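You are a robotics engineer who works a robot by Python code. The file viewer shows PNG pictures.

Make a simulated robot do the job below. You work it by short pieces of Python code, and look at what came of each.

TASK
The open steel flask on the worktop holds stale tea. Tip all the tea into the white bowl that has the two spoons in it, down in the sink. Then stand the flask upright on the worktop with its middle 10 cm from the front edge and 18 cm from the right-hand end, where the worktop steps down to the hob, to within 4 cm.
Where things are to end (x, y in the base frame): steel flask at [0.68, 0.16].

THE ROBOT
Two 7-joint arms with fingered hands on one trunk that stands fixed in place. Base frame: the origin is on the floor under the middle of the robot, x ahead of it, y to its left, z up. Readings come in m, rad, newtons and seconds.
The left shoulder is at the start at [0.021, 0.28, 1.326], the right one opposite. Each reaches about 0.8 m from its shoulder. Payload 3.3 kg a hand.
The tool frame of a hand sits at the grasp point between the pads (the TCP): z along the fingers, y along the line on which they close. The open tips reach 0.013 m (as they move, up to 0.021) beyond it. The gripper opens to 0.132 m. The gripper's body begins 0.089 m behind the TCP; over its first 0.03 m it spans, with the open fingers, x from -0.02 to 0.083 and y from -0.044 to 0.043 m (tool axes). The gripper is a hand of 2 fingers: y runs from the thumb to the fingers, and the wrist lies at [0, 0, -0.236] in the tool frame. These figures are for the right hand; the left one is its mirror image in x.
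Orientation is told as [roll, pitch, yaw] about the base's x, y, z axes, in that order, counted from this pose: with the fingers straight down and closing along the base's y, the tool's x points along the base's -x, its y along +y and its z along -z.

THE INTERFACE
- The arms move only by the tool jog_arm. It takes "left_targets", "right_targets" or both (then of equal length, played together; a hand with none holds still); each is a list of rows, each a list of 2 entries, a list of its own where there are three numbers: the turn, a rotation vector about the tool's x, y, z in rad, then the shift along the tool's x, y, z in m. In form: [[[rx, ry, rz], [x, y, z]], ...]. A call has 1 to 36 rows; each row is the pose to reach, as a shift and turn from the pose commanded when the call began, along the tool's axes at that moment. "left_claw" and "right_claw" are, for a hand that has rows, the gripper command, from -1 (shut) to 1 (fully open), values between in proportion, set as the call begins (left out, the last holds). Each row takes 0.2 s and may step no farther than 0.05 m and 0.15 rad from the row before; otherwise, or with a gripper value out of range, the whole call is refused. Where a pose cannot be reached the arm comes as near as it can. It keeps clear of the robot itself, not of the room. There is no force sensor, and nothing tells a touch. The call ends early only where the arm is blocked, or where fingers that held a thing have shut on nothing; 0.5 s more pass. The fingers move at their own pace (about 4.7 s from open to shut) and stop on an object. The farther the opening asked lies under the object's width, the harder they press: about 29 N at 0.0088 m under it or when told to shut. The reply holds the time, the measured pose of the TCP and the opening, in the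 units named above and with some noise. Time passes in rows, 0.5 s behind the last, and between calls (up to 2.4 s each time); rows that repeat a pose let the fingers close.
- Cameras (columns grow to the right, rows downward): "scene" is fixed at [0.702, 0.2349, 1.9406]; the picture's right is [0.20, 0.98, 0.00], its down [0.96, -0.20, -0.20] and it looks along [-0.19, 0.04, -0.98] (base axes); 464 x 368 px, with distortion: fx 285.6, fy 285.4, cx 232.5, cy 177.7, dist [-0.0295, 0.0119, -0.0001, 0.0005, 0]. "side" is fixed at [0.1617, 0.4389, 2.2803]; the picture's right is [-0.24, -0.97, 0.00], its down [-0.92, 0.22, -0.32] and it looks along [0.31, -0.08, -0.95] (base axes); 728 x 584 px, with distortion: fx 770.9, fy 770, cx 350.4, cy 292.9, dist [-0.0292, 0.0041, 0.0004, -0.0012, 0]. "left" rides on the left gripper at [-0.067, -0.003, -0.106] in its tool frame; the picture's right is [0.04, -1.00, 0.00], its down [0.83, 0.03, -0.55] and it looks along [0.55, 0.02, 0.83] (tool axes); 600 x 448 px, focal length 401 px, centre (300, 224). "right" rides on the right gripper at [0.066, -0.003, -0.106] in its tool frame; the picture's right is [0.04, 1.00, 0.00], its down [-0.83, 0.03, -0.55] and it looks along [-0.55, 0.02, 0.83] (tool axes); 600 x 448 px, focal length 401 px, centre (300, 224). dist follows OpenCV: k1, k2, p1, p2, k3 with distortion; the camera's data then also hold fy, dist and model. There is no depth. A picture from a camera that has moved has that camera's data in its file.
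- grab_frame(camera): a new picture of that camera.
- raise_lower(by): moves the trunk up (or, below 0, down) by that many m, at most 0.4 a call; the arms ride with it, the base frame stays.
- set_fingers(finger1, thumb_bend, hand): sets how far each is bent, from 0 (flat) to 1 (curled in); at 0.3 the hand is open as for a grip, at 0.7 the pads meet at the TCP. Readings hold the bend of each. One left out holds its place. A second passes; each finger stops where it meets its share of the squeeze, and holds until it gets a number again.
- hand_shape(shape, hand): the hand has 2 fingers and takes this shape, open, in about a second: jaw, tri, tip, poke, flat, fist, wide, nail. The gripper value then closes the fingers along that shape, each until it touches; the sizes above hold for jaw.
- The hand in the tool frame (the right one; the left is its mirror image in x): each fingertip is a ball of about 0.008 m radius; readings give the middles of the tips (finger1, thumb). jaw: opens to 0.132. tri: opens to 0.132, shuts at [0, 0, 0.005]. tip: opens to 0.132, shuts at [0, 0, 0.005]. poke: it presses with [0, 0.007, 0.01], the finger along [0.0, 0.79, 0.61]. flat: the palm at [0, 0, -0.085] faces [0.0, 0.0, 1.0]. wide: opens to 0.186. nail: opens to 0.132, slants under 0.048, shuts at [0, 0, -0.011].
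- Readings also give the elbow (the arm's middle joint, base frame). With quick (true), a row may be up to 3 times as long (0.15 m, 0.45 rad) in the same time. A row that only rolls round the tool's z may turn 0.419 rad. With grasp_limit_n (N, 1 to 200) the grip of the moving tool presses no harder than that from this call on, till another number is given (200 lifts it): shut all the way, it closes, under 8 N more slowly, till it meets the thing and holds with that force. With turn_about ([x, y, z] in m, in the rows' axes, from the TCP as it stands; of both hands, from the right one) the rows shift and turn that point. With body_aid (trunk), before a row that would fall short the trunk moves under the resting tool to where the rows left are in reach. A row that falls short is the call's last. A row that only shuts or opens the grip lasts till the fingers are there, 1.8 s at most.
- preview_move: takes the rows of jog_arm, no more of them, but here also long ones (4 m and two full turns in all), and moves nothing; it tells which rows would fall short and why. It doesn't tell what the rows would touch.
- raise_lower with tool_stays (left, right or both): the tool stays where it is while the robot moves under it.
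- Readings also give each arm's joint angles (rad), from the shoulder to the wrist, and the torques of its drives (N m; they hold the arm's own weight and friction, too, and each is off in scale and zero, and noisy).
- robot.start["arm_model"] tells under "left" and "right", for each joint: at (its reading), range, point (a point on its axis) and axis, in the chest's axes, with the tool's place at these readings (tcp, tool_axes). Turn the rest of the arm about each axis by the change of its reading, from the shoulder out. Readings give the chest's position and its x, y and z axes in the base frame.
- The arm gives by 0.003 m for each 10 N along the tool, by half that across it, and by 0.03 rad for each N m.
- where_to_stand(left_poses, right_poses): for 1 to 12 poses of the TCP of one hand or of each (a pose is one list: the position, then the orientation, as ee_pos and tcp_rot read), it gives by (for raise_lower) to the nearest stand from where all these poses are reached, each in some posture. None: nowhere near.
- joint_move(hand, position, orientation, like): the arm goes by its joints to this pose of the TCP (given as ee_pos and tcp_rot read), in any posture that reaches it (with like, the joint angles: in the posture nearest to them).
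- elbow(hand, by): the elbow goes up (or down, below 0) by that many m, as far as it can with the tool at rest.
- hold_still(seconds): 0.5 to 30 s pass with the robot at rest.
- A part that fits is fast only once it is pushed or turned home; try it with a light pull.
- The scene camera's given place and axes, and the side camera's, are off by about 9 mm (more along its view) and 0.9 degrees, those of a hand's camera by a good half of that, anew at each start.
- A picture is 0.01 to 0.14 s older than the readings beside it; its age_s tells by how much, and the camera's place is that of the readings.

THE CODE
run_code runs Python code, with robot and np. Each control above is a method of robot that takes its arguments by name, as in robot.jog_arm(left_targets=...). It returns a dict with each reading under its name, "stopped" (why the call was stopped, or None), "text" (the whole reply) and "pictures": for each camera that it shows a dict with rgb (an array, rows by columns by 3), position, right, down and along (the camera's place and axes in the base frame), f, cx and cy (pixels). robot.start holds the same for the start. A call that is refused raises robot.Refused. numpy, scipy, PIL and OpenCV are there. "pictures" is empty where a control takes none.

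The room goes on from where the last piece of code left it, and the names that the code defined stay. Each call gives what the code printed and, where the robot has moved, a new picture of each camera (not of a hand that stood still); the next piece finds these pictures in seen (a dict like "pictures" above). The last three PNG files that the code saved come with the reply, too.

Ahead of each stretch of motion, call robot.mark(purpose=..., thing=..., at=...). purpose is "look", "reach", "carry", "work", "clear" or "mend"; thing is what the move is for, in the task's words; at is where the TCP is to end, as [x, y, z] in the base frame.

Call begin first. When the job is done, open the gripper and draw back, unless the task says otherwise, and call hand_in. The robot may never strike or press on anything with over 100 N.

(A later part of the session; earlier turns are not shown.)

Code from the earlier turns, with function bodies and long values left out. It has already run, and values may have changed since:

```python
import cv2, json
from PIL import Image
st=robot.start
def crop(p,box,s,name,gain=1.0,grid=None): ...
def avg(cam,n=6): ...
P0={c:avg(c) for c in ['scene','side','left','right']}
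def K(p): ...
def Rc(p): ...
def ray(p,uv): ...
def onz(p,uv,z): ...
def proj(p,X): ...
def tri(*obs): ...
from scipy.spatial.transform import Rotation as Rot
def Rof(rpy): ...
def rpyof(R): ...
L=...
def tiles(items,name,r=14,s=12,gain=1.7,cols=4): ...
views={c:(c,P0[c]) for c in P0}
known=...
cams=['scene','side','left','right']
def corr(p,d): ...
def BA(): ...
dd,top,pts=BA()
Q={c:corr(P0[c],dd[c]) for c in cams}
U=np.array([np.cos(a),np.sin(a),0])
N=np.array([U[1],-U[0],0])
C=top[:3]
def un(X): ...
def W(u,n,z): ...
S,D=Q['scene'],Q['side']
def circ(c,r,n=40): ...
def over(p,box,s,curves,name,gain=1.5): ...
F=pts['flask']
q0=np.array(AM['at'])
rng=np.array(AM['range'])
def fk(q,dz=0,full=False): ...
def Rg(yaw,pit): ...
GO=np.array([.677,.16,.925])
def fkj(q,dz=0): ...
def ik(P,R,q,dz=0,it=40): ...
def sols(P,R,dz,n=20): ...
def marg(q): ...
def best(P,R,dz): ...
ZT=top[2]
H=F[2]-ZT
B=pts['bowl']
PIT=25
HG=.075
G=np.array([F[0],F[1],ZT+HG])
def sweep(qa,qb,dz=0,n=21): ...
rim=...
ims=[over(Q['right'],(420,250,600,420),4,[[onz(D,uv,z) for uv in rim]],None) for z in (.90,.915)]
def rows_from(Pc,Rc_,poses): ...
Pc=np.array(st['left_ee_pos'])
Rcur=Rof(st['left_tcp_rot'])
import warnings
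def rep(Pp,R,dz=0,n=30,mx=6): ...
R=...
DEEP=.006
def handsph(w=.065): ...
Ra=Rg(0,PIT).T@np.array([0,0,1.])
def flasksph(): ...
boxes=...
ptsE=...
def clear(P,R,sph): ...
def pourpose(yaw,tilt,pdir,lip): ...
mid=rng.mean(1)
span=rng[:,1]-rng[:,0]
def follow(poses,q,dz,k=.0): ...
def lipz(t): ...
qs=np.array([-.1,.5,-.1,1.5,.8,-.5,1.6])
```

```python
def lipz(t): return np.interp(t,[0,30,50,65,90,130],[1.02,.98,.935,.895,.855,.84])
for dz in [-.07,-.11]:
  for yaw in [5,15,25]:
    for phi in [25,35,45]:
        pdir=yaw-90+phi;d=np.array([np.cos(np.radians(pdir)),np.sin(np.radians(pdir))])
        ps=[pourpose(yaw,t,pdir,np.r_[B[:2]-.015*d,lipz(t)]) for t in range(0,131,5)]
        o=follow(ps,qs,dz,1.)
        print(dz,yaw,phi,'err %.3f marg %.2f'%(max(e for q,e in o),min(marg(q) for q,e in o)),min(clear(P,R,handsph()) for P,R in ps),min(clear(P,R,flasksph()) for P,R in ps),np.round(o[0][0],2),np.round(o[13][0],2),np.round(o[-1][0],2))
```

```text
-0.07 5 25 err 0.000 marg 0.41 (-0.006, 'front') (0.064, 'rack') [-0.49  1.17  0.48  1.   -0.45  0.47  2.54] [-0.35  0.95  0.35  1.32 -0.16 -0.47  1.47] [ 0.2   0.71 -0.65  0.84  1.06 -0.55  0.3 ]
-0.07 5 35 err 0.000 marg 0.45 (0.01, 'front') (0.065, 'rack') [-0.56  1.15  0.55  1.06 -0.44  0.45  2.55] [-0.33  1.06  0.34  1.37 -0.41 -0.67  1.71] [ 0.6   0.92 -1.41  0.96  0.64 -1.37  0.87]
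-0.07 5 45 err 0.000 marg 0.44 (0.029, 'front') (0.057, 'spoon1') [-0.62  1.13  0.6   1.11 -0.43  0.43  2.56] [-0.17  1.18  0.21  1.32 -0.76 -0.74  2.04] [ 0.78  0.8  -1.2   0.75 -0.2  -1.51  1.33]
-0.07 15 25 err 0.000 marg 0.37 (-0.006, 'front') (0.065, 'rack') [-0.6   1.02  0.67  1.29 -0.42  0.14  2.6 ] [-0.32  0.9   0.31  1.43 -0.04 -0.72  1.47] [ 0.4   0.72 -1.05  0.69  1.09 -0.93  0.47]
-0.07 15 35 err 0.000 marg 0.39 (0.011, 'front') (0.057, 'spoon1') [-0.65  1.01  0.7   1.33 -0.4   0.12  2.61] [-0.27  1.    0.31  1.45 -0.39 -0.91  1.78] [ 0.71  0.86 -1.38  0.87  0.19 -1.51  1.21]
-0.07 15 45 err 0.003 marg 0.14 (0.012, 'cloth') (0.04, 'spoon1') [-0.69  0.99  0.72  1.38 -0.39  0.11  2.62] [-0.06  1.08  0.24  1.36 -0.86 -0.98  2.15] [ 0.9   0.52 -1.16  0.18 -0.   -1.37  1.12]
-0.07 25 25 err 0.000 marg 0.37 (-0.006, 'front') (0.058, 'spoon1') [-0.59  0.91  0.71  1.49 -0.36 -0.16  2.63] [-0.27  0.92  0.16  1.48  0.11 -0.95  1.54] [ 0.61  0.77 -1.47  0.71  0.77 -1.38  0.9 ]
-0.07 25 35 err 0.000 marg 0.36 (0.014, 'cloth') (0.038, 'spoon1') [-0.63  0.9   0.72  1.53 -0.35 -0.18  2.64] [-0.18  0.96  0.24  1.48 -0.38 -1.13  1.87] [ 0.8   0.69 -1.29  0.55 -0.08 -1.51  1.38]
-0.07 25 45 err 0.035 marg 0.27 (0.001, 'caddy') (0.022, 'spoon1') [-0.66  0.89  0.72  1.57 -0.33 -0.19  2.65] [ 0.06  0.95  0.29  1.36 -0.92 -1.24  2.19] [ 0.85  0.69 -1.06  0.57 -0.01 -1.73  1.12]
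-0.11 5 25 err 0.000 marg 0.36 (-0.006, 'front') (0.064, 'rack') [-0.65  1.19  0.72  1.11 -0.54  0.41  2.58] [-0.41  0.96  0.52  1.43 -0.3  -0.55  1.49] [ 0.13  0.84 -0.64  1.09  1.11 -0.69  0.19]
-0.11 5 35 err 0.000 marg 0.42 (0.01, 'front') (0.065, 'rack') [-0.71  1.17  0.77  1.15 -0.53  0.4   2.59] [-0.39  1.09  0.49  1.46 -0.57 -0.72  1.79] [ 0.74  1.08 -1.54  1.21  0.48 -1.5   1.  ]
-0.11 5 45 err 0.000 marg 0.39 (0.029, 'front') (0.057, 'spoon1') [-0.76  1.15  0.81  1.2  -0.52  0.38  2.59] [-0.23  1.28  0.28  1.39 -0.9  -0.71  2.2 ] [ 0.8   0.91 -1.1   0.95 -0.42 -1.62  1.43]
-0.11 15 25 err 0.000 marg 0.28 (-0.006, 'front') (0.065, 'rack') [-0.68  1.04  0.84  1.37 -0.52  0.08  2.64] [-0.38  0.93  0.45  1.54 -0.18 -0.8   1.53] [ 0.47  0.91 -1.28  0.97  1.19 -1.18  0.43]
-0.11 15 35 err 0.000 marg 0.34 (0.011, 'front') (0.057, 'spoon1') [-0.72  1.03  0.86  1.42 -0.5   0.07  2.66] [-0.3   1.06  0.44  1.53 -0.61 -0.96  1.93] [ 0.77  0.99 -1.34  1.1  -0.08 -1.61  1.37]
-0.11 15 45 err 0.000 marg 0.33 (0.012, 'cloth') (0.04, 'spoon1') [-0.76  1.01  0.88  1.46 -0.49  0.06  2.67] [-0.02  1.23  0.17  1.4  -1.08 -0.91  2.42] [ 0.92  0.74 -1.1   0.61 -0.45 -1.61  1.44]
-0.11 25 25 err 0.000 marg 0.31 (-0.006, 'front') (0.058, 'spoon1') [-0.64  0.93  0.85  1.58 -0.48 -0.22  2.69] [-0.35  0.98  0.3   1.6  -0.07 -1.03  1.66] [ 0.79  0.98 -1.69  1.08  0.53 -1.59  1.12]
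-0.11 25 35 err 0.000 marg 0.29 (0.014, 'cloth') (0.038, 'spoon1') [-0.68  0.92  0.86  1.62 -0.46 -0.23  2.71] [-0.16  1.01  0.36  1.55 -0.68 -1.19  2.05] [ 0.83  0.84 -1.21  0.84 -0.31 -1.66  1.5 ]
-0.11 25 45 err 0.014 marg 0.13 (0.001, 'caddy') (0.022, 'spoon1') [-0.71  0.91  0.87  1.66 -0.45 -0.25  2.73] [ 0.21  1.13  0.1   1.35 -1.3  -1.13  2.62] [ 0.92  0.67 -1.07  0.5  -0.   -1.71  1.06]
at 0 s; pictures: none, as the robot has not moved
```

```python
YAW=5;DZ=-.09
Rp=Rg(YAW,PIT);hd=np.array([np.cos(np.radians(YAW)),np.sin(np.radians(YAW)),0])
Pp=G-.10*hd+[0,0,.105];print(Pp,rpyof(Rp))
def dflask(P,R,sph):
    X=P+sph[:,:3]@R.T;r=np.maximum(np.linalg.norm(X[:,:2]-F[:2],axis=1)-.033,0);z=np.maximum(X[:,2]-F[2],0);return (np.hypot(r,z)-sph[:,3]).min()
for q in sorted(sols(Pp,Rp,0,60),key=lambda q:q[1]):
    if q[6]<1 or q[0]>1: continue
    sw=sweep(q0,q,0,41)
    print(np.round(q,2),round(marg(q),2),round(min(dflask(P,R,handsph(.132)) for P,R,_ in sw),3),min(clear(P,R,handsph(.132)) for P,R,_ in sw),np.round(sw[-1][2][3],2),np.round(sw[-1][2][5],2))
ql,e=ik(Pp,Rp,[-.4,.5,0,2.3,.2,-.7,2.]);print(ql,e)
for P,R,ps in sweep(q0,ql,0,11): print(P,R[:,2],ps[3])
```

```text
[0.3885 0.3805 1.0343] [-0.     -1.1345  0.0873]
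[-0.11 -0.24  0.92  2.39 -1.19 -0.78  2.11] 0.12 0.063 (0.078, 'caddy') [0.   0.23 1.04] [0.18 0.36 1.13]
[-0.15 -0.21  0.86  2.39 -1.12 -0.78  2.12] 0.12 0.062 (0.08, 'caddy') [-0.01  0.24  1.04] [0.18 0.36 1.13]
[-0.49  0.32  0.29  2.39 -0.28 -0.77  2.14] 0.12 0.052 (0.088, 'caddy') [-0.08  0.38  1.07] [0.18 0.36 1.13]
[-0.52  0.42  0.22  2.39 -0.16 -0.77  2.14] 0.12 0.052 (0.088, 'caddy') [-0.09  0.4   1.08] [0.18 0.36 1.13]
[-0.54  0.54  0.12  2.39  0.01 -0.77  2.15] 0.12 0.052 (0.088, 'caddy') [-0.08  0.43  1.1 ] [0.18 0.36 1.13]
[-0.54  0.58  0.09  2.39  0.06 -0.77  2.15] 0.12 0.052 (0.088, 'caddy') [-0.08  0.44  1.1 ] [0.18 0.36 1.13]
[-0.54  0.6   0.07  2.39  0.08 -0.77  2.15] 0.12 0.052 (0.088, 'caddy') [-0.08  0.44  1.11] [0.18 0.36 1.13]
[-0.46  1.   -0.37  2.39  0.62 -0.78  2.17] 0.12 0.056 (0.086, 'caddy') [-0.03  0.52  1.17] [0.18 0.36 1.13]
[-0.06  1.23 -0.98  2.39  0.99 -0.78  2.18] 0.12 0.057 (0.082, 'caddy') [0.03 0.55 1.2 ] [0.18 0.36 1.13]
[ 0.6   1.27 -1.8   2.39  1.27 -0.78  2.19] 0.12 0.056 (0.082, 'caddy') [0.08 0.55 1.23] [0.18 0.36 1.13]
[ 0.51  1.27 -1.69  2.39  1.24 -0.78  2.18] 0.12 0.056 (0.082, 'caddy') [0.07 0.55 1.22] [0.18 0.36 1.13]
[-0.5463  0.6196  0.0502  2.393   0.1116 -0.7732  2.1531] 5.2356719112765725e-05
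[0.305  0.3558 1.1474] [ 0.0018  0.0013 -1.    ] [0.1384 0.4765 1.5062]
[0.3241 0.3415 1.1246] [ 0.1127 -0.1717 -0.9787] [0.1233 0.5114 1.4709]
[0.3439 0.3259 1.1093] [ 0.2389 -0.3232 -0.9157] [0.105  0.5389 1.431 ]
[0.364  0.3126 1.1015] [ 0.3763 -0.4361 -0.8174] [0.084  0.5583 1.3877]
[0.3835 0.3051 1.0995] [ 0.5179 -0.4969 -0.6963] [0.0608 0.569  1.3425]
[0.4008 0.3057 1.1003] [ 0.6542 -0.4979 -0.5693] [0.0363 0.5706 1.2968]
[0.4138 0.3148 1.1004] [ 0.7739 -0.4397 -0.4558] [0.0112 0.5631 1.2519]
[0.4204 0.3309 1.0959] [ 0.866  -0.3318 -0.3741] [-0.0137  0.5466  1.2094]
[0.419  0.3507 1.084 ] [ 0.9211 -0.1925 -0.3383] [-0.0375  0.5217  1.1705]
[0.4083 0.3691 1.0633] [ 0.9336 -0.0465 -0.3552] [-0.0594  0.4891  1.1364]
[0.3885 0.3804 1.0343] [ 0.9028  0.079  -0.4227] [-0.0786  0.45    1.1082]
at 0 s; pictures: none, as the robot has not moved
```

```python
Pp=G-.10*hd+[0,0,.10]
ql,e=ik(Pp,Rp,[-.5,.68,-.03,2.37,.2,-.77,2.15])
robot.mark(purpose='reach',thing='steel flask',at=[float(v) for v in G])
r=robot.joint_move(hand='left',position=[float(v) for v in Pp],orientation=[float(v) for v in rpyof(Rp)],like=[float(v) for v in ql])
print(r['text'])
```

```text
time_s: 4.7
left_ee_pos: [0.3884, 0.3803, 1.0301]
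left_tcp_rot: [0.006, -1.13, 0.079]
left_width: 0.1318
left_shape: jaw
left_bend: [0.3, 0.3]
left_fingertips: [[-0.0002, 0.0739, 0.0051], [-0.0002, -0.0748, 0.0047]]
left_joint angles: [-0.552, 0.646, 0.002, 2.391, 0.183, -0.768, 2.124]
left_joint torques: [1.47, 4.66, 2.86, 4.96, 0.75, 0.57, -0.01]
left_elbow: [-0.0802, 0.4577, 1.1142]
right_ee_pos: [0.2828, 0.0026, 1.1064]
right_tcp_rot: [-0.002, 0.001, 0.0]
right_width: 0.1321
right_shape: jaw
right_bend: [0.3, 0.3]
right_fingertips: [[0.0, 0.0742, 0.005], [0.0003, -0.0738, 0.0054]]
right_joint angles: [2.128, -0.173, -1.794, 1.758, -1.145, 0.473, 1.972]
right_joint torques: [10.85, 4.34, 3.56, -2.0, -0.03, 0.05, 0.04]
right_elbow: [0.2654, -0.2073, 1.4663]
trunk travel left (down, up): [-0.607, 0.154]
chest position: [0.0029, 0.0028, 1.3241]
chest axes: [[1.0, 0.0, -0.0065], [0.0, 1.0, -0.0019], [0.0065, 0.0019, 1.0]]
at 5 s; pictures: scene, left, side
```

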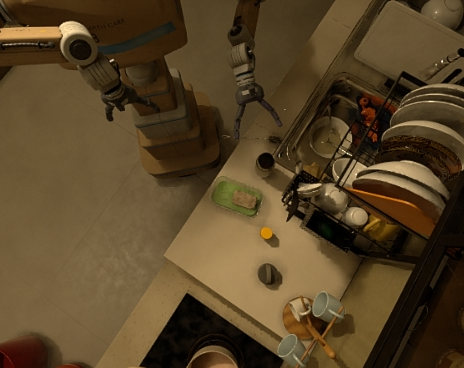

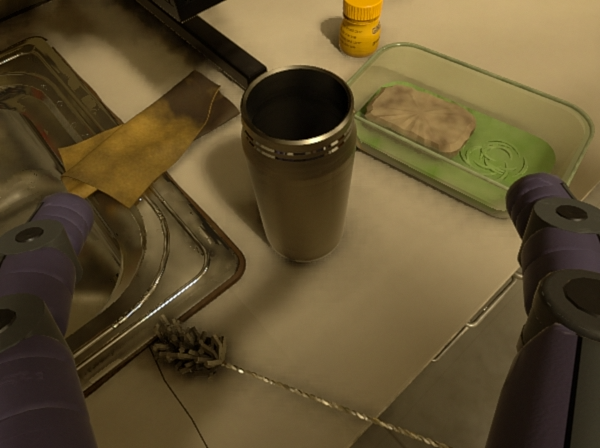

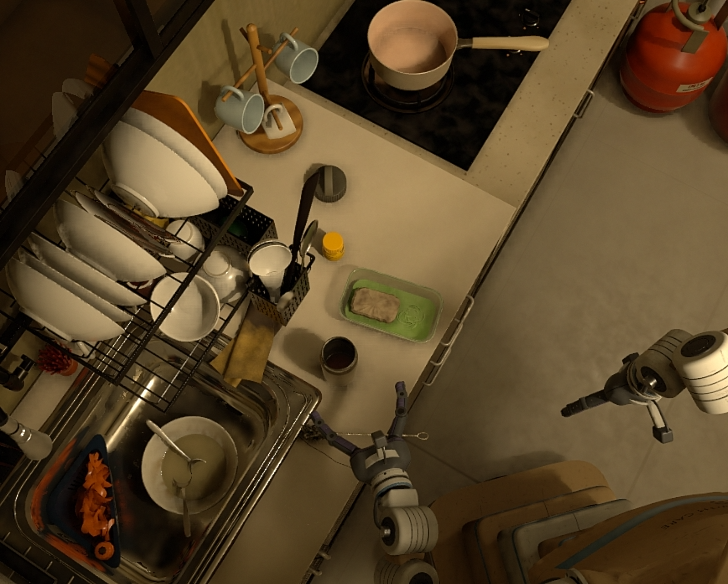

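```python
P1={c:avg(c,4) for c in ['left','scene','side']}
Lc=corr(P1['left'],dd['left'])
cur=[circ(F,.0285),circ(F-[0,0,.025],.0325),circ([F[0],F[1],top[2]],.0325),[pts['cap'],pts['brush']]]
over(Lc,(200,20,420,290),4,cur,'a.png',1.7)
R=Rof(r['left_tcp_rot']);p=np.array(r['left_ee_pos']);t1=[p+R@np.array(t) for t in r['left_fingertips']]
tiles([(P1[c],tuple(proj(Q[c],t)[0])) for c in ['scene','side'] for t in t1],'b.png',r=20,s=7)
```

```text
at 5 s; pictures: a.png, b.png
```

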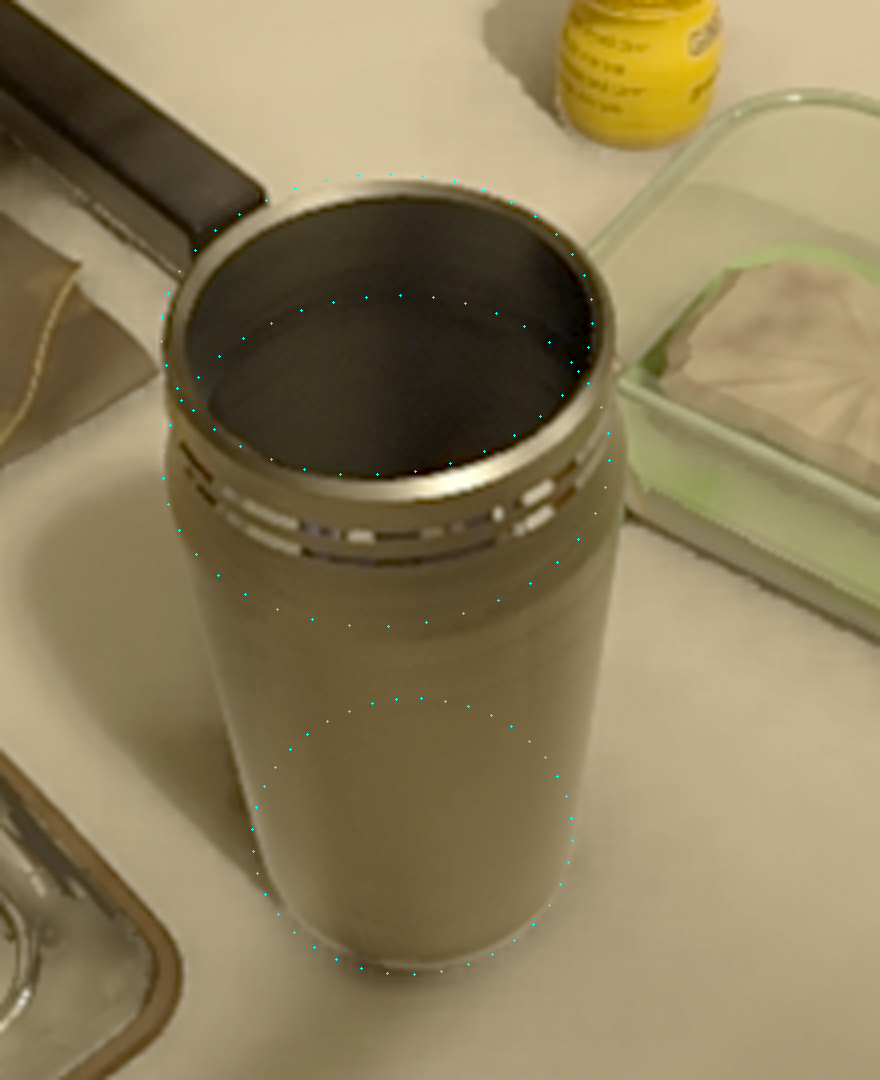

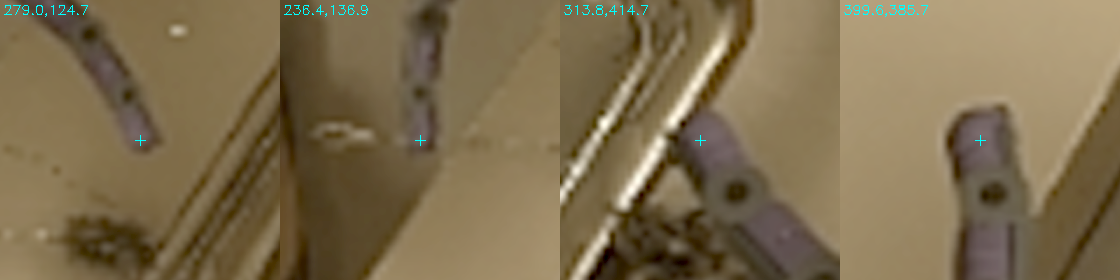

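```python
views['left1']=('left',P1['left'])
L['flask']['left1']=tuple(proj(Lc,F)[0]+[2.5,3.5]);L['brush']['left1']=(187,348)
known+=[('side',(313.8,414.7),t1[0]),('side',(399.6,385.5),t1[1]),('scene',(279,124.2),t1[0]),('scene',(236.6,136.4),t1[1])]
dd,top2,pts2=BA();Q={c:corr(P0[c],dd[c]) for c in cams}
# rectify side view onto tool y-z plane
Dn=corr(P1['side'],dd['side'])
ys=np.arange(-.11,.11,.00025);zs=np.arange(.03,-.16,-.00025)
YY,ZZ=np.meshgrid(ys,zs);X=p+YY.reshape(-1,1)*R[:,1]+ZZ.reshape(-1,1)*R[:,2]-.008*R[:,0]
uv=proj(Dn,X).reshape(*YY.shape,2).astype(np.float32)
im=cv2.remap(Dn['rgb'],uv[...,0],uv[...,1],cv2.INTER_CUBIC);Image.fromarray((255*(im/255.)**.55).astype(np.uint8)).save('a.png')
```

```text
cost 9.799312382893143 116 1.8104022652294727
scene [-0.0007 -0.0002  0.0085 -0.0102 -0.0049  0.0074]
side [-0.0021 -0.001  -0.0017 -0.0028 -0.0033  0.0102]
left [ 0.001  -0.0003 -0.0005 -0.0001  0.0017  0.0058]
right [-0.0002  0.0001 -0.0001  0.0022 -0.0004 -0.0009]
top [ 0.7292 -0.0401  0.8537  2.3577] [0.0027 0.0022 0.0043 0.0031]
corner [ 0.7291 -0.0384  0.8536] [0.0025 0.0023 0.0043]
cap [0.7266 0.3433 0.91  ] [0.0024 0.0019 0.0071]
flask [0.4887 0.3889 0.9854] [0.0015 0.0013 0.0024]
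bowl [0.3973 0.7126 0.7771] [0.0022 0.0032 0.0075]
brush [0.3852 0.4623 0.8629] [0.0015 0.0018 0.0047]
rackc [0.4392 0.6792 1.0817] [0.0017 0.0023 0.0044]
loop [0.3293 0.271  0.8606] [0.003  0.0019 0.0099]
racktop [0.6507 0.4628 1.3385] [0.0019 0.0019 0.0043]
tree [1.0354 0.4045 1.178 ] [0.0046 0.0026 0.0073]
hob [ 0.8965 -0.0048  0.7208] [0.0047 0.0037 0.0123]
ring [0.2786 0.8889 0.7992] [0.0025 0.004  0.0075]
dot [0.2647 0.5339 0.8537] [0.0025 0.0026 0.0044]
at 5 s; pictures: a.png
```

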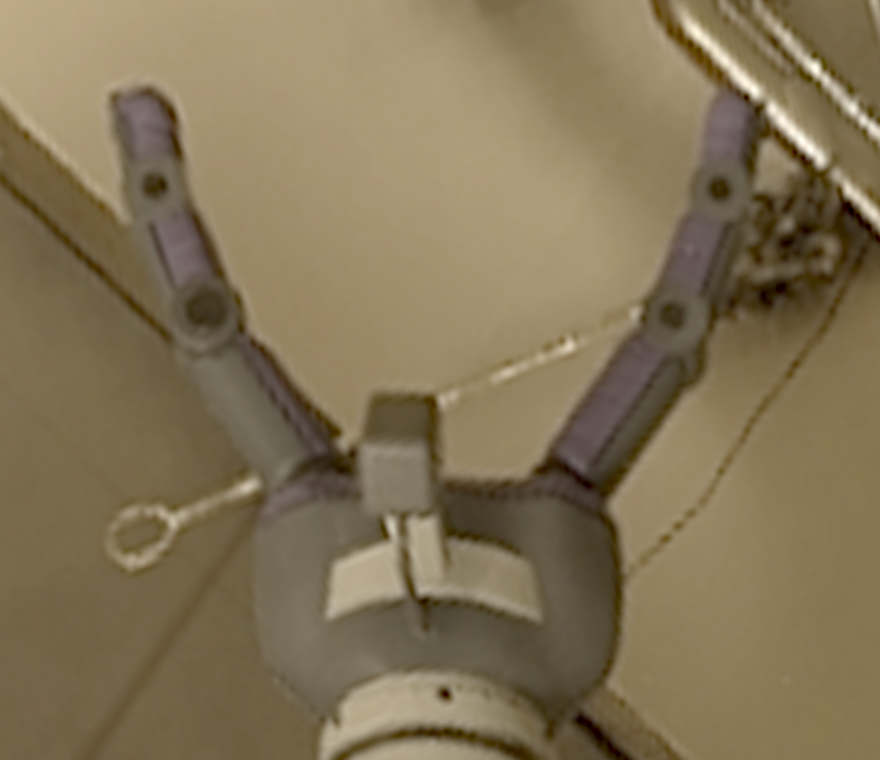

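```python
from scipy.spatial.transform import Slerp
F=pts2['flask'];B=pts2['bowl'];ZT=.854;H=F[2]-ZT;HG=.072;DEEP=.02
G=np.array([F[0],F[1],ZT+HG]);PG=G+DEEP*Rp[:,2]
fl=lambda v:[float(x) for x in v]
def meas(r): return np.array(r['left_ee_pos']),Rof(r['left_tcp_rot'])
def show(r):
    print('stopped',r['stopped'],{k:r[k] for k in ['time_s','left_ee_pos','left_tcp_rot','left_width','left_bend','left_fingertips','left_joint angles','left_joint torques','left_elbow','chest position']})
def ease(n): s=np.arange(1,n+1)/n;return s*s*(3-2*s)
def line(A,Bp,n):
    sl=Slerp([0,1],Rot.from_matrix([A[1],Bp[1]]));return [(A[0]+(Bp[0]-A[0])*s,sl(s).as_matrix()) for s in ease(n)]
def go(poses,**kw):
    global cmd,r
    r=robot.jog_arm(left_targets=rows_from(*cmd,poses),**kw);cmd=poses[-1];show(r)
    m=meas(r);print('err',m[0]-cmd[0],Rot.from_matrix(m[1]@cmd[1].T).as_rotvec());return r
robot.mark(purpose='reach',thing='steel flask',at=fl(PG))
r=robot.raise_lower(by=DZ);show(r)
cmd=(meas(r)[0],Rp)
print(Rot.from_matrix(meas(r)[1]@Rp.T).as_rotvec())
if r['stopped'] is None and np.linalg.norm(cmd[0]-(Pp+[0,0,DZ]))<.006 and Rot.from_matrix(meas(r)[1]@Rp.T).magnitude()<.02:
    go(line(cmd,(PG,Rp),7),left_claw=.5)
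```

```text
stopped None {'time_s': 6.4, 'left_ee_pos': [0.3883, 0.3802, 0.9398], 'left_tcp_rot': [0.008, -1.132, 0.08], 'left_width': 0.1318, 'left_bend': [0.3, 0.3], 'left_fingertips': [[-0.0002, 0.0739, 0.0051], [-0.0002, -0.0748, 0.0047]], 'left_joint angles': [-0.543, 0.531, 0.101, 2.398, 0.037, -0.764, 2.115], 'left_joint torques': [1.14, 4.03, 2.41, 4.78, 0.74, 0.65, 0.01], 'left_elbow': [-0.0865, 0.4306, 1.0104], 'chest position': [0.0069, 0.0021, 1.2346]}
[ 0.0032  0.0027 -0.    ]
stopped None {'time_s': 8.0, 'left_ee_pos': [0.5043, 0.3923, 0.9172], 'left_tcp_rot': [0.004, -1.133, 0.08], 'left_width': 0.0954, 'left_bend': [0.4, 0.42], 'left_fingertips': [[0.0001, 0.0563, 0.0052], [-0.0001, -0.0584, 0.005]], 'left_joint angles': [-0.08, 0.527, -0.031, 1.986, -0.096, -0.75, 2.176], 'left_joint torques': [6.35, 6.1, 3.44, 4.79, 0.69, 0.5, 0.08], 'left_elbow': [0.0272, 0.4236, 0.9824], 'chest position': [0.006, 0.0023, 1.2348]}
err [-0.0024  0.0018 -0.0003] [ 0.0016  0.0016 -0.0036]
at 8 s; pictures: scene, right, left, side
```

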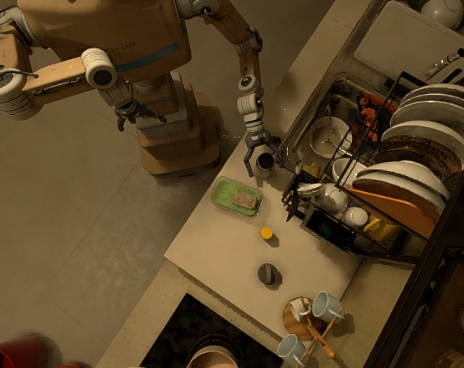

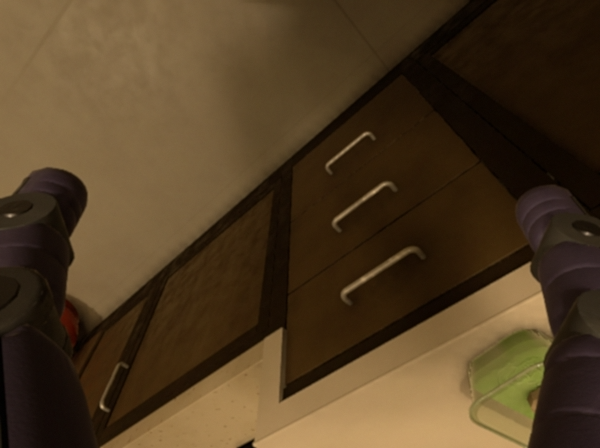

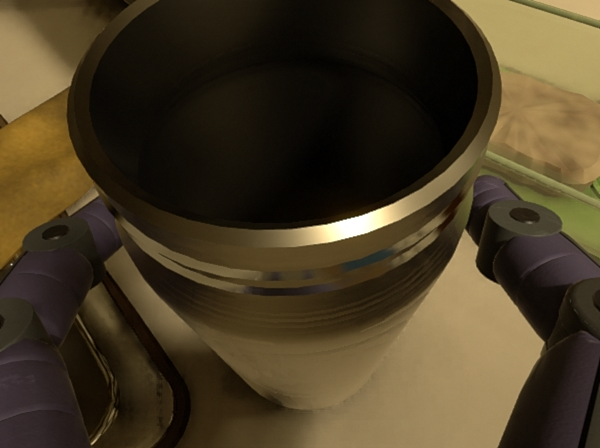

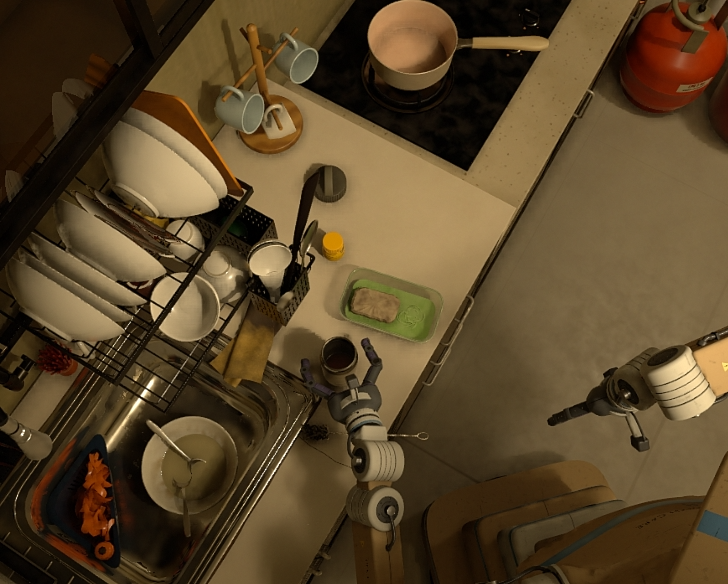

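```python
def rect(r,name):
    p,R=meas(r);Dn=corr(avg('side',4),dd['side'])
    X=p+YY.reshape(-1,1)*R[:,1]+ZZ.reshape(-1,1)*R[:,2]-.008*R[:,0]
    uv=proj(Dn,X).reshape(*YY.shape,2).astype(np.float32)
    im=cv2.remap(Dn['rgb'],uv[...,0],uv[...,1],cv2.INTER_CUBIC);Image.fromarray((255*(im/255.)**.55).astype(np.uint8)).save(name)
rect(r,'a.png')
L2=corr(avg('left',3),dd['left'])
over(L2,(0,0,600,448),2,[circ(F,.0285,80),circ([F[0],F[1],ZT],.0325),circ(G,.0325)],'b.png',1.7)
p,R=meas(r);print(R.T@(G-p))
```

```text
[-0.0013 -0.002  -0.0181]
at 8 s; pictures: a.png, b.png
```

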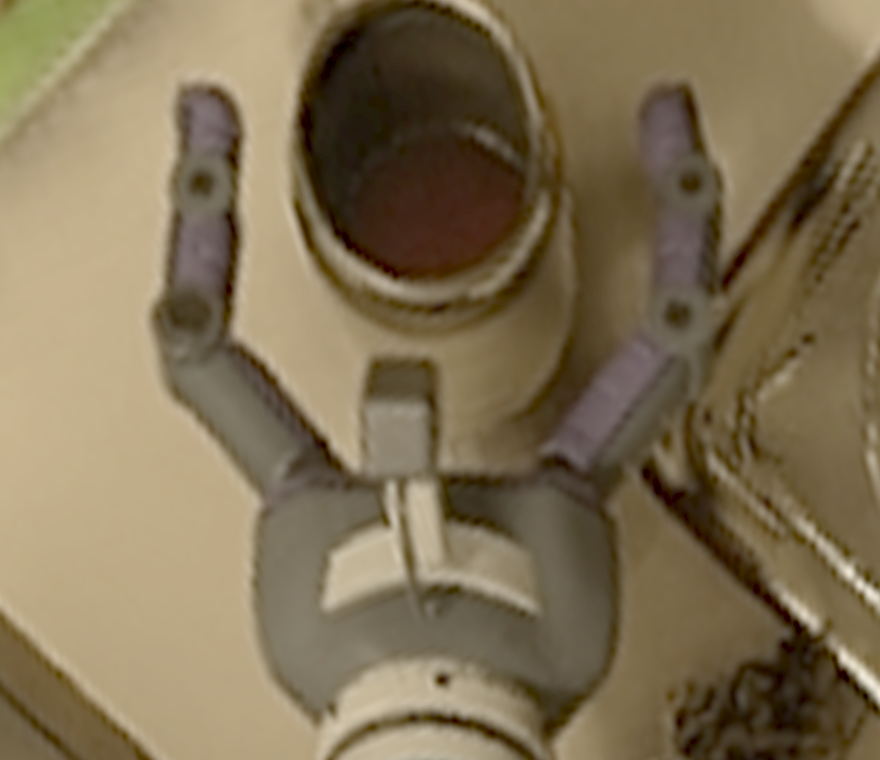

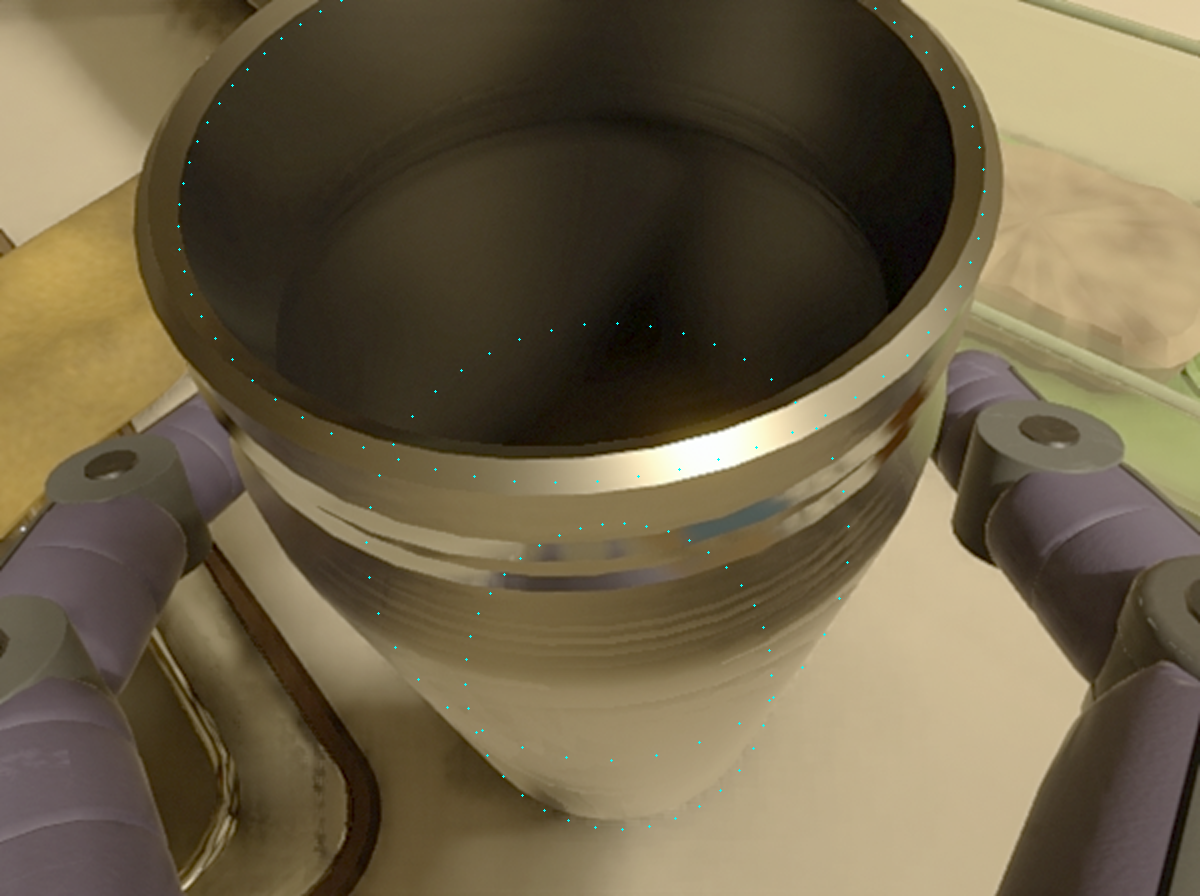

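```python
PG2=PG-.012*hd
robot.mark(purpose='reach',thing='steel flask',at=fl(PG2))
go([(PG-.007*hd,Rp)]+[(PG2,Rp)]*7,left_claw=-1)
rect(r,'a.png')
L3=corr(avg('left',3),dd['left'])
over(L3,(0,0,600,448),2,[circ(F,.0295,80),circ([F[0],F[1],ZT],.0325),circ(G,.0325)],'b.png',1.7);
```

```text
stopped None {'time_s': 10.1, 'left_ee_pos': [0.4951, 0.3898, 0.917], 'left_tcp_rot': [0.008, -1.13, 0.079], 'left_width': 0.0583, 'left_bend': [0.52, 0.52], 'left_fingertips': [[0.0008, 0.0378, 0.0056], [0.0001, -0.0379, 0.0053]], 'left_joint angles': [-0.119, 0.525, -0.026, 2.019, -0.079, -0.75, 2.164], 'left_joint torques': [5.41, 5.55, 3.27, 4.81, 0.6, 0.67, 0.06], 'left_elbow': [0.0199, 0.4279, 0.9811], 'chest position': [0.0058, 0.0021, 1.2348]}
err [ 0.0003  0.0003 -0.0005] [ 0.003   0.0047 -0.001 ]
at 10 s; pictures: scene, left, side, a.png, b.png
```

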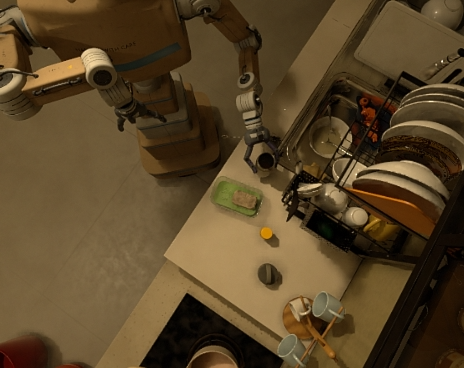

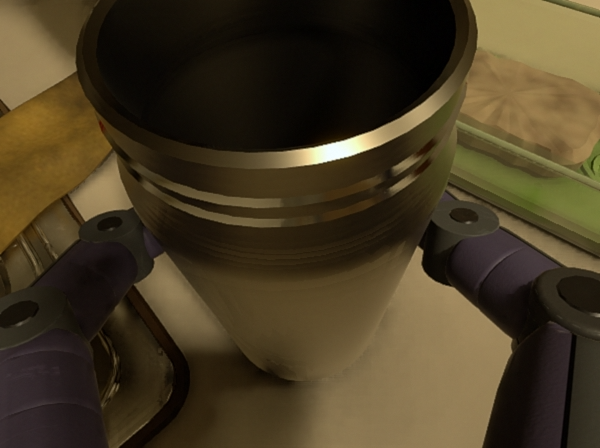

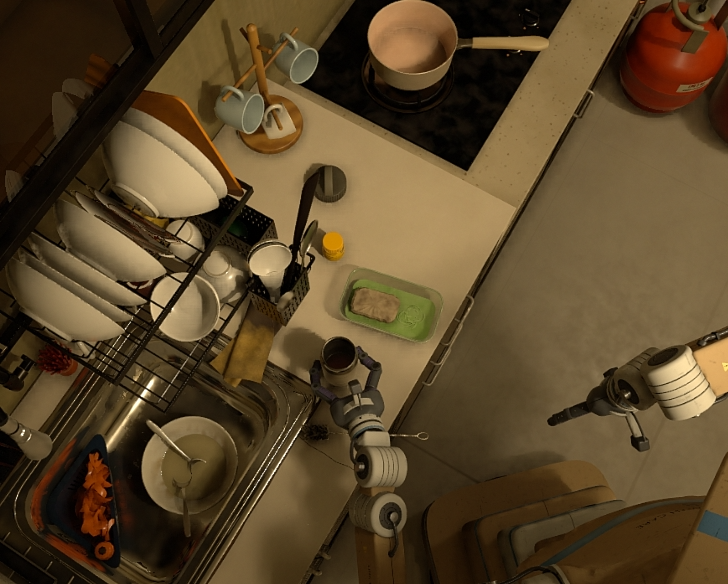

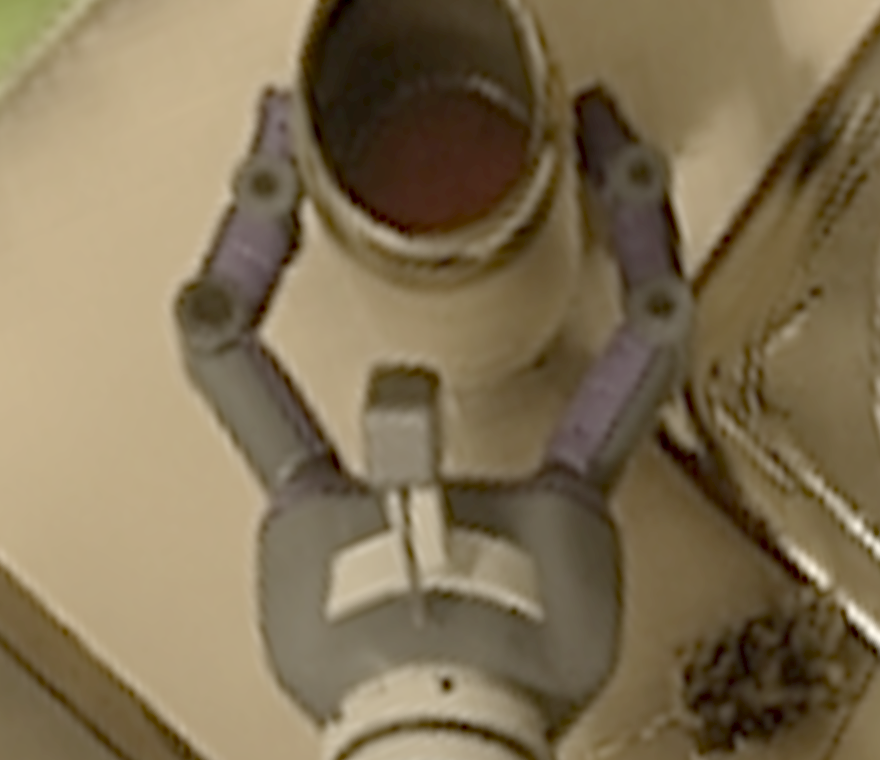

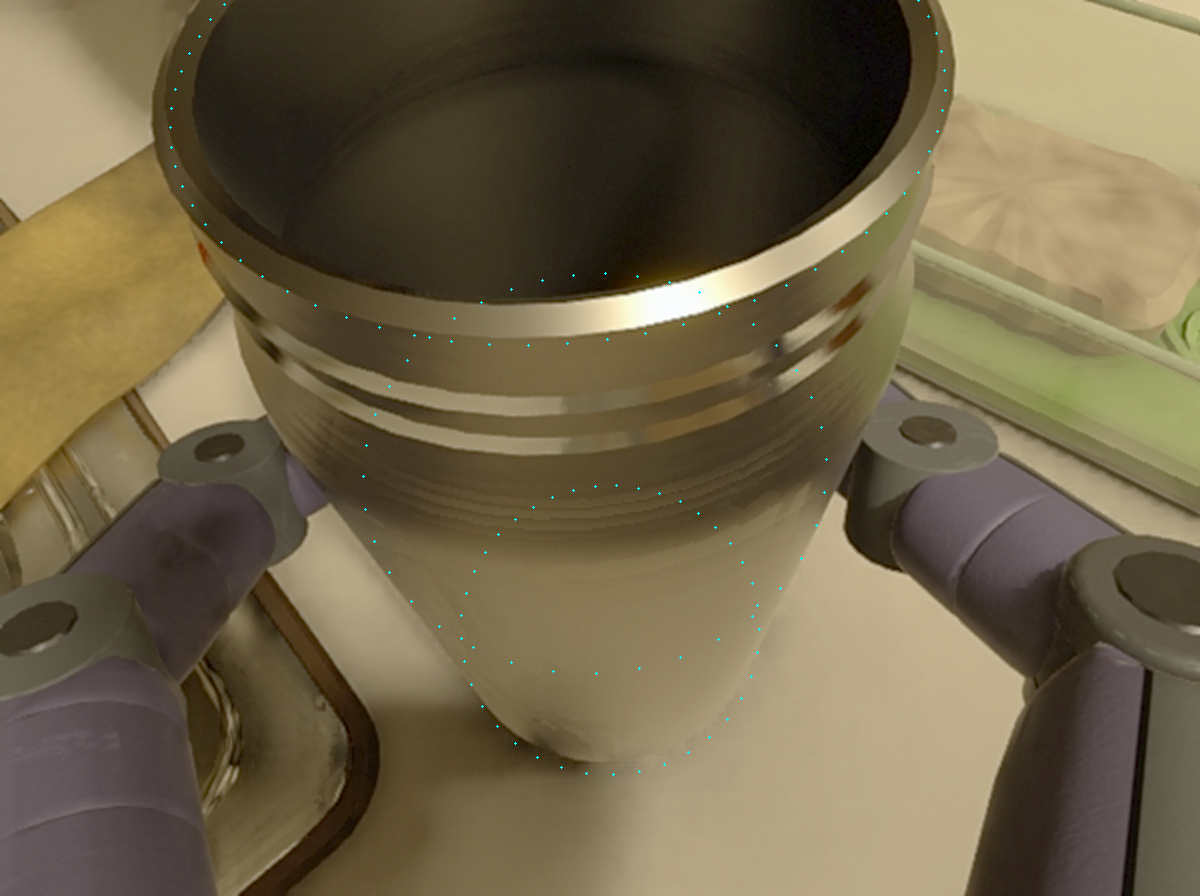

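```python
DEEP=.007;HG=PG2[2]+DEEP*np.sin(np.radians(PIT))-ZT;print(HG,H)
def handsph(w=.06):
    s=[]
    for sg in (1,-1):
        for z,yy,rr in [(.005,w/2+.008,.011),(-.016,w/2+.017,.014),(-.047,.06,.016),(-.07,.047,.016),(-.095,.028,.022)]: s.append([0,sg*yy,z,rr])
    for z in (-.12,-.16,-.2,-.24,-.29): s.append([0,0,z,.046])
    s+= [[-.067,0,-.106,.025],[-.045,0,-.12,.02]]
    return np.array(s)
PD=-40;dP=np.array([np.cos(np.radians(PD)),np.sin(np.radians(PD))])
from scipy.interpolate import PchipInterpolator as Pc_, CubicSpline
lz=Pc_([0,30,55,70,90,110,130],[1.03,.985,.93,.89,.855,.842,.84])
def pp(t): return pourpose(YAW,t,PD,np.r_[B[:2]-.013*dP,lz(t)])
def spline(keys,n,e=ease):
    Ps=np.array([k[0] for k in keys]);rv=np.array([Rot.from_matrix(k[1]@keys[0][1].T).as_rotvec() for k in keys])
    s=np.r_[0,np.cumsum(np.hypot(np.linalg.norm(np.diff(Ps,axis=0),axis=1),.12*np.linalg.norm(np.diff(rv,axis=0),axis=1)))];s/=s[-1]
    f=Pc_(s,np.c_[(Ps-C)@U,(Ps-C)@N,Ps[:,2],rv])
    return [(W(*v[:3]),Rot.from_rotvec(v[3:]).as_matrix()@keys[0][1]) for v in f(e(n))]
print(un(PG2),un(pp(55)[0]))
carry=spline([(PG2,Rp),(PG2+[0,0,.04],Rp),(W(.58,.14,.985),Rp),(W(.73,.215,.98),pp(15)[1]),pp(55)],22)
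for P,R in carry+[pp(t) for t in range(60,131,10)]: print(un(P),clear(P,R,handsph()),clear(P,R,flasksph()))
print(robot.preview_move(left_targets=rows_from(*cmd,carry+[pp(t) for t in range(65,131,5)]))['text'])
```

```text
0.06650596259737085 0.13138081729368234
[0.4682 0.139  0.9175] [0.8472 0.2972 0.9104]
[0.4682 0.139  0.9212] (0.031, 'tray') (0.0, 'front')
[0.4682 0.139  0.9319] (0.035, 'tray') (0.008, 'front')
[0.4682 0.139  0.9472] (0.039, 'caddy') (0.024, 'front')
[0.4685 0.139  0.9593] (0.037, 'caddy') (0.036, 'front')
[0.4789 0.1391 0.968 ] (0.039, 'caddy') (0.044, 'front')
[0.5045 0.1392 0.9761] (0.052, 'caddy') (0.05, 'caddy')
[0.5407 0.1395 0.9822] (0.079, 'caddy') (0.059, 'front')
[0.577 0.14  0.985] (0.095, 'cloth') (0.061, 'front')
[0.6075 0.1444 0.9848] (0.096, 'cloth') (0.058, 'cloth')
[0.6388 0.1571 0.9842] (0.103, 'cloth') (0.055, 'cloth')
[0.6698 0.1752 0.9833] (0.102, 'cloth') (0.057, 'front')
[0.6994 0.195  0.9819] (0.09, 'rack') (0.055, 'front')
[0.7264 0.2128 0.9803] (0.085, 'rack') (0.054, 'front')
[0.7506 0.2275 0.9765] (0.089, 'rack') (0.045, 'rack')
[0.7725 0.2416 0.9685] (0.085, 'rack') (0.044, 'rack')
[0.7919 0.2546 0.9578] (0.075, 'rack') (0.055, 'front')
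[0.8085 0.2664 0.9461] (0.067, 'rack') (0.059, 'front')
[0.8222 0.2768 0.9347] (0.061, 'rack') (0.064, 'front')
[0.833  0.2853 0.9248] (0.059, 'rack') (0.062, 'spoon1')
[0.8408 0.2917 0.917 ] (0.057, 'front') (0.062, 'spoon1')
[0.8456 0.2958 0.9121] (0.054, 'front') (0.063, 'spoon1')
[0.8472 0.2972 0.9104] (0.054, 'front') (0.064, 'spoon1')
[0.8487 0.2971 0.903 ] (0.047, 'front') (0.063, 'spoon1')
[0.85   0.297  0.8889] (0.036, 'front') (0.062, 'spoon1')
[0.8491 0.297  0.8809] (0.032, 'front') (0.062, 'spoon1')
[0.846  0.2973 0.8785] (0.031, 'front') (0.064, 'spoon1')
[0.8409 0.2977 0.8815] (0.031, 'front') (0.07, 'spoon1')
[0.8339 0.2983 0.8873] (0.032, 'front') (0.077, 'spoon1')
[0.8252 0.299  0.8948] (0.034, 'front') (0.082, 'spoon1')
[0.8151 0.2999 0.9016] (0.035, 'cloth') (0.082, 'spoon1')
every row is in reach
left fingertips at the last pose, as now bent (base frame): [[0.391, 0.762, 0.92], [0.331, 0.744, 0.879]]
at 10 s; pictures: scene, side
```

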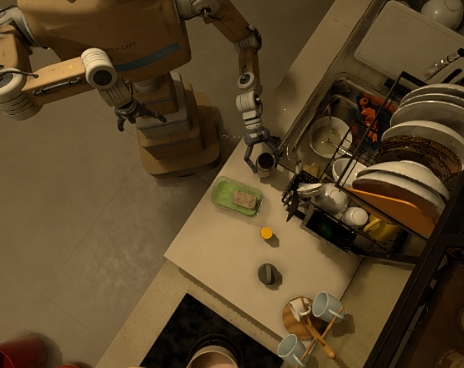

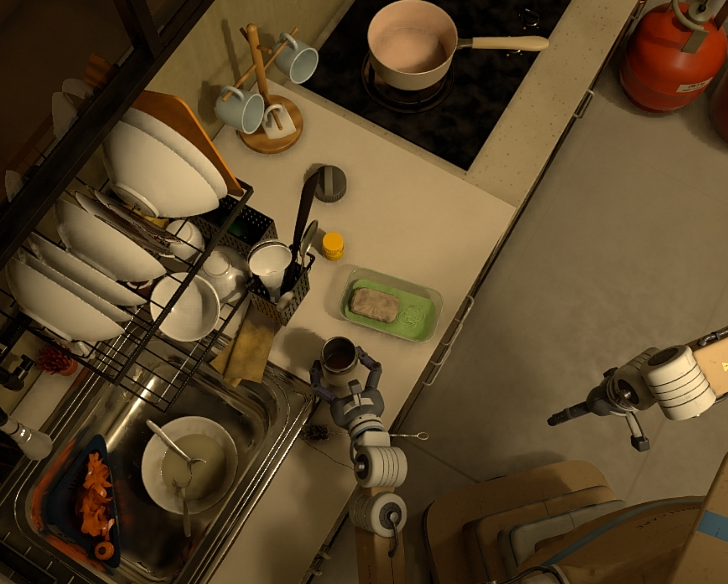

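```python
robot.mark(purpose='carry',thing='steel flask',at=fl(carry[-1][0]))
go(carry)
def flaskcurves(P,R):
    c=P-DEEP*R[:,2];a=R@Ra;e1=R[:,1];e2=np.cross(a,e1);t=np.linspace(0,6.283,50)[:,None]
    return [c+a*h+rr*(np.cos(t)*e1+np.sin(t)*e2) for h,rr in [(H-HG,.0295),(-HG,.031)]]
def check():
    global LL,DD,SS
    LL=corr(avg('left',3),dd['left']);DD=corr(avg('side',3),dd['side']);SS=corr(avg('scene',3),dd['scene'])
    cu=flaskcurves(*meas(r))+[circ(B,.092)]
    over(LL,(0,0,600,448),2,cu,'a.png',1.7);over(DD,(80,350,380,584),4,cu,'b.png');over(SS,(260,60,400,190),7,cu,'c.png')
check()
```

```text
stopped None {'time_s': 15.4, 'left_ee_pos': [0.3375, 0.7681, 0.9089], 'left_tcp_rot': [0.648, -0.283, -0.385], 'left_width': 0.0554, 'left_bend': [0.54, 0.52], 'left_fingertips': [[0.0001, 0.0349, 0.0046], [0.0001, -0.0367, 0.0042]], 'left_joint angles': [-0.766, 1.365, 0.63, 1.431, -0.733, -0.442, 2.377], 'left_joint torques': [4.2, 11.03, 6.58, 0.48, 1.41, -0.3, 0.0], 'left_elbow': [0.0088, 0.5675, 1.1881], 'chest position': [0.0062, 0.0039, 1.2344]}
err [ 0.0001 -0.0007 -0.0015] [-0.0004 -0.0046 -0.0025]
at 15 s; pictures: scene, left, side, a.png, b.png, c.png
```

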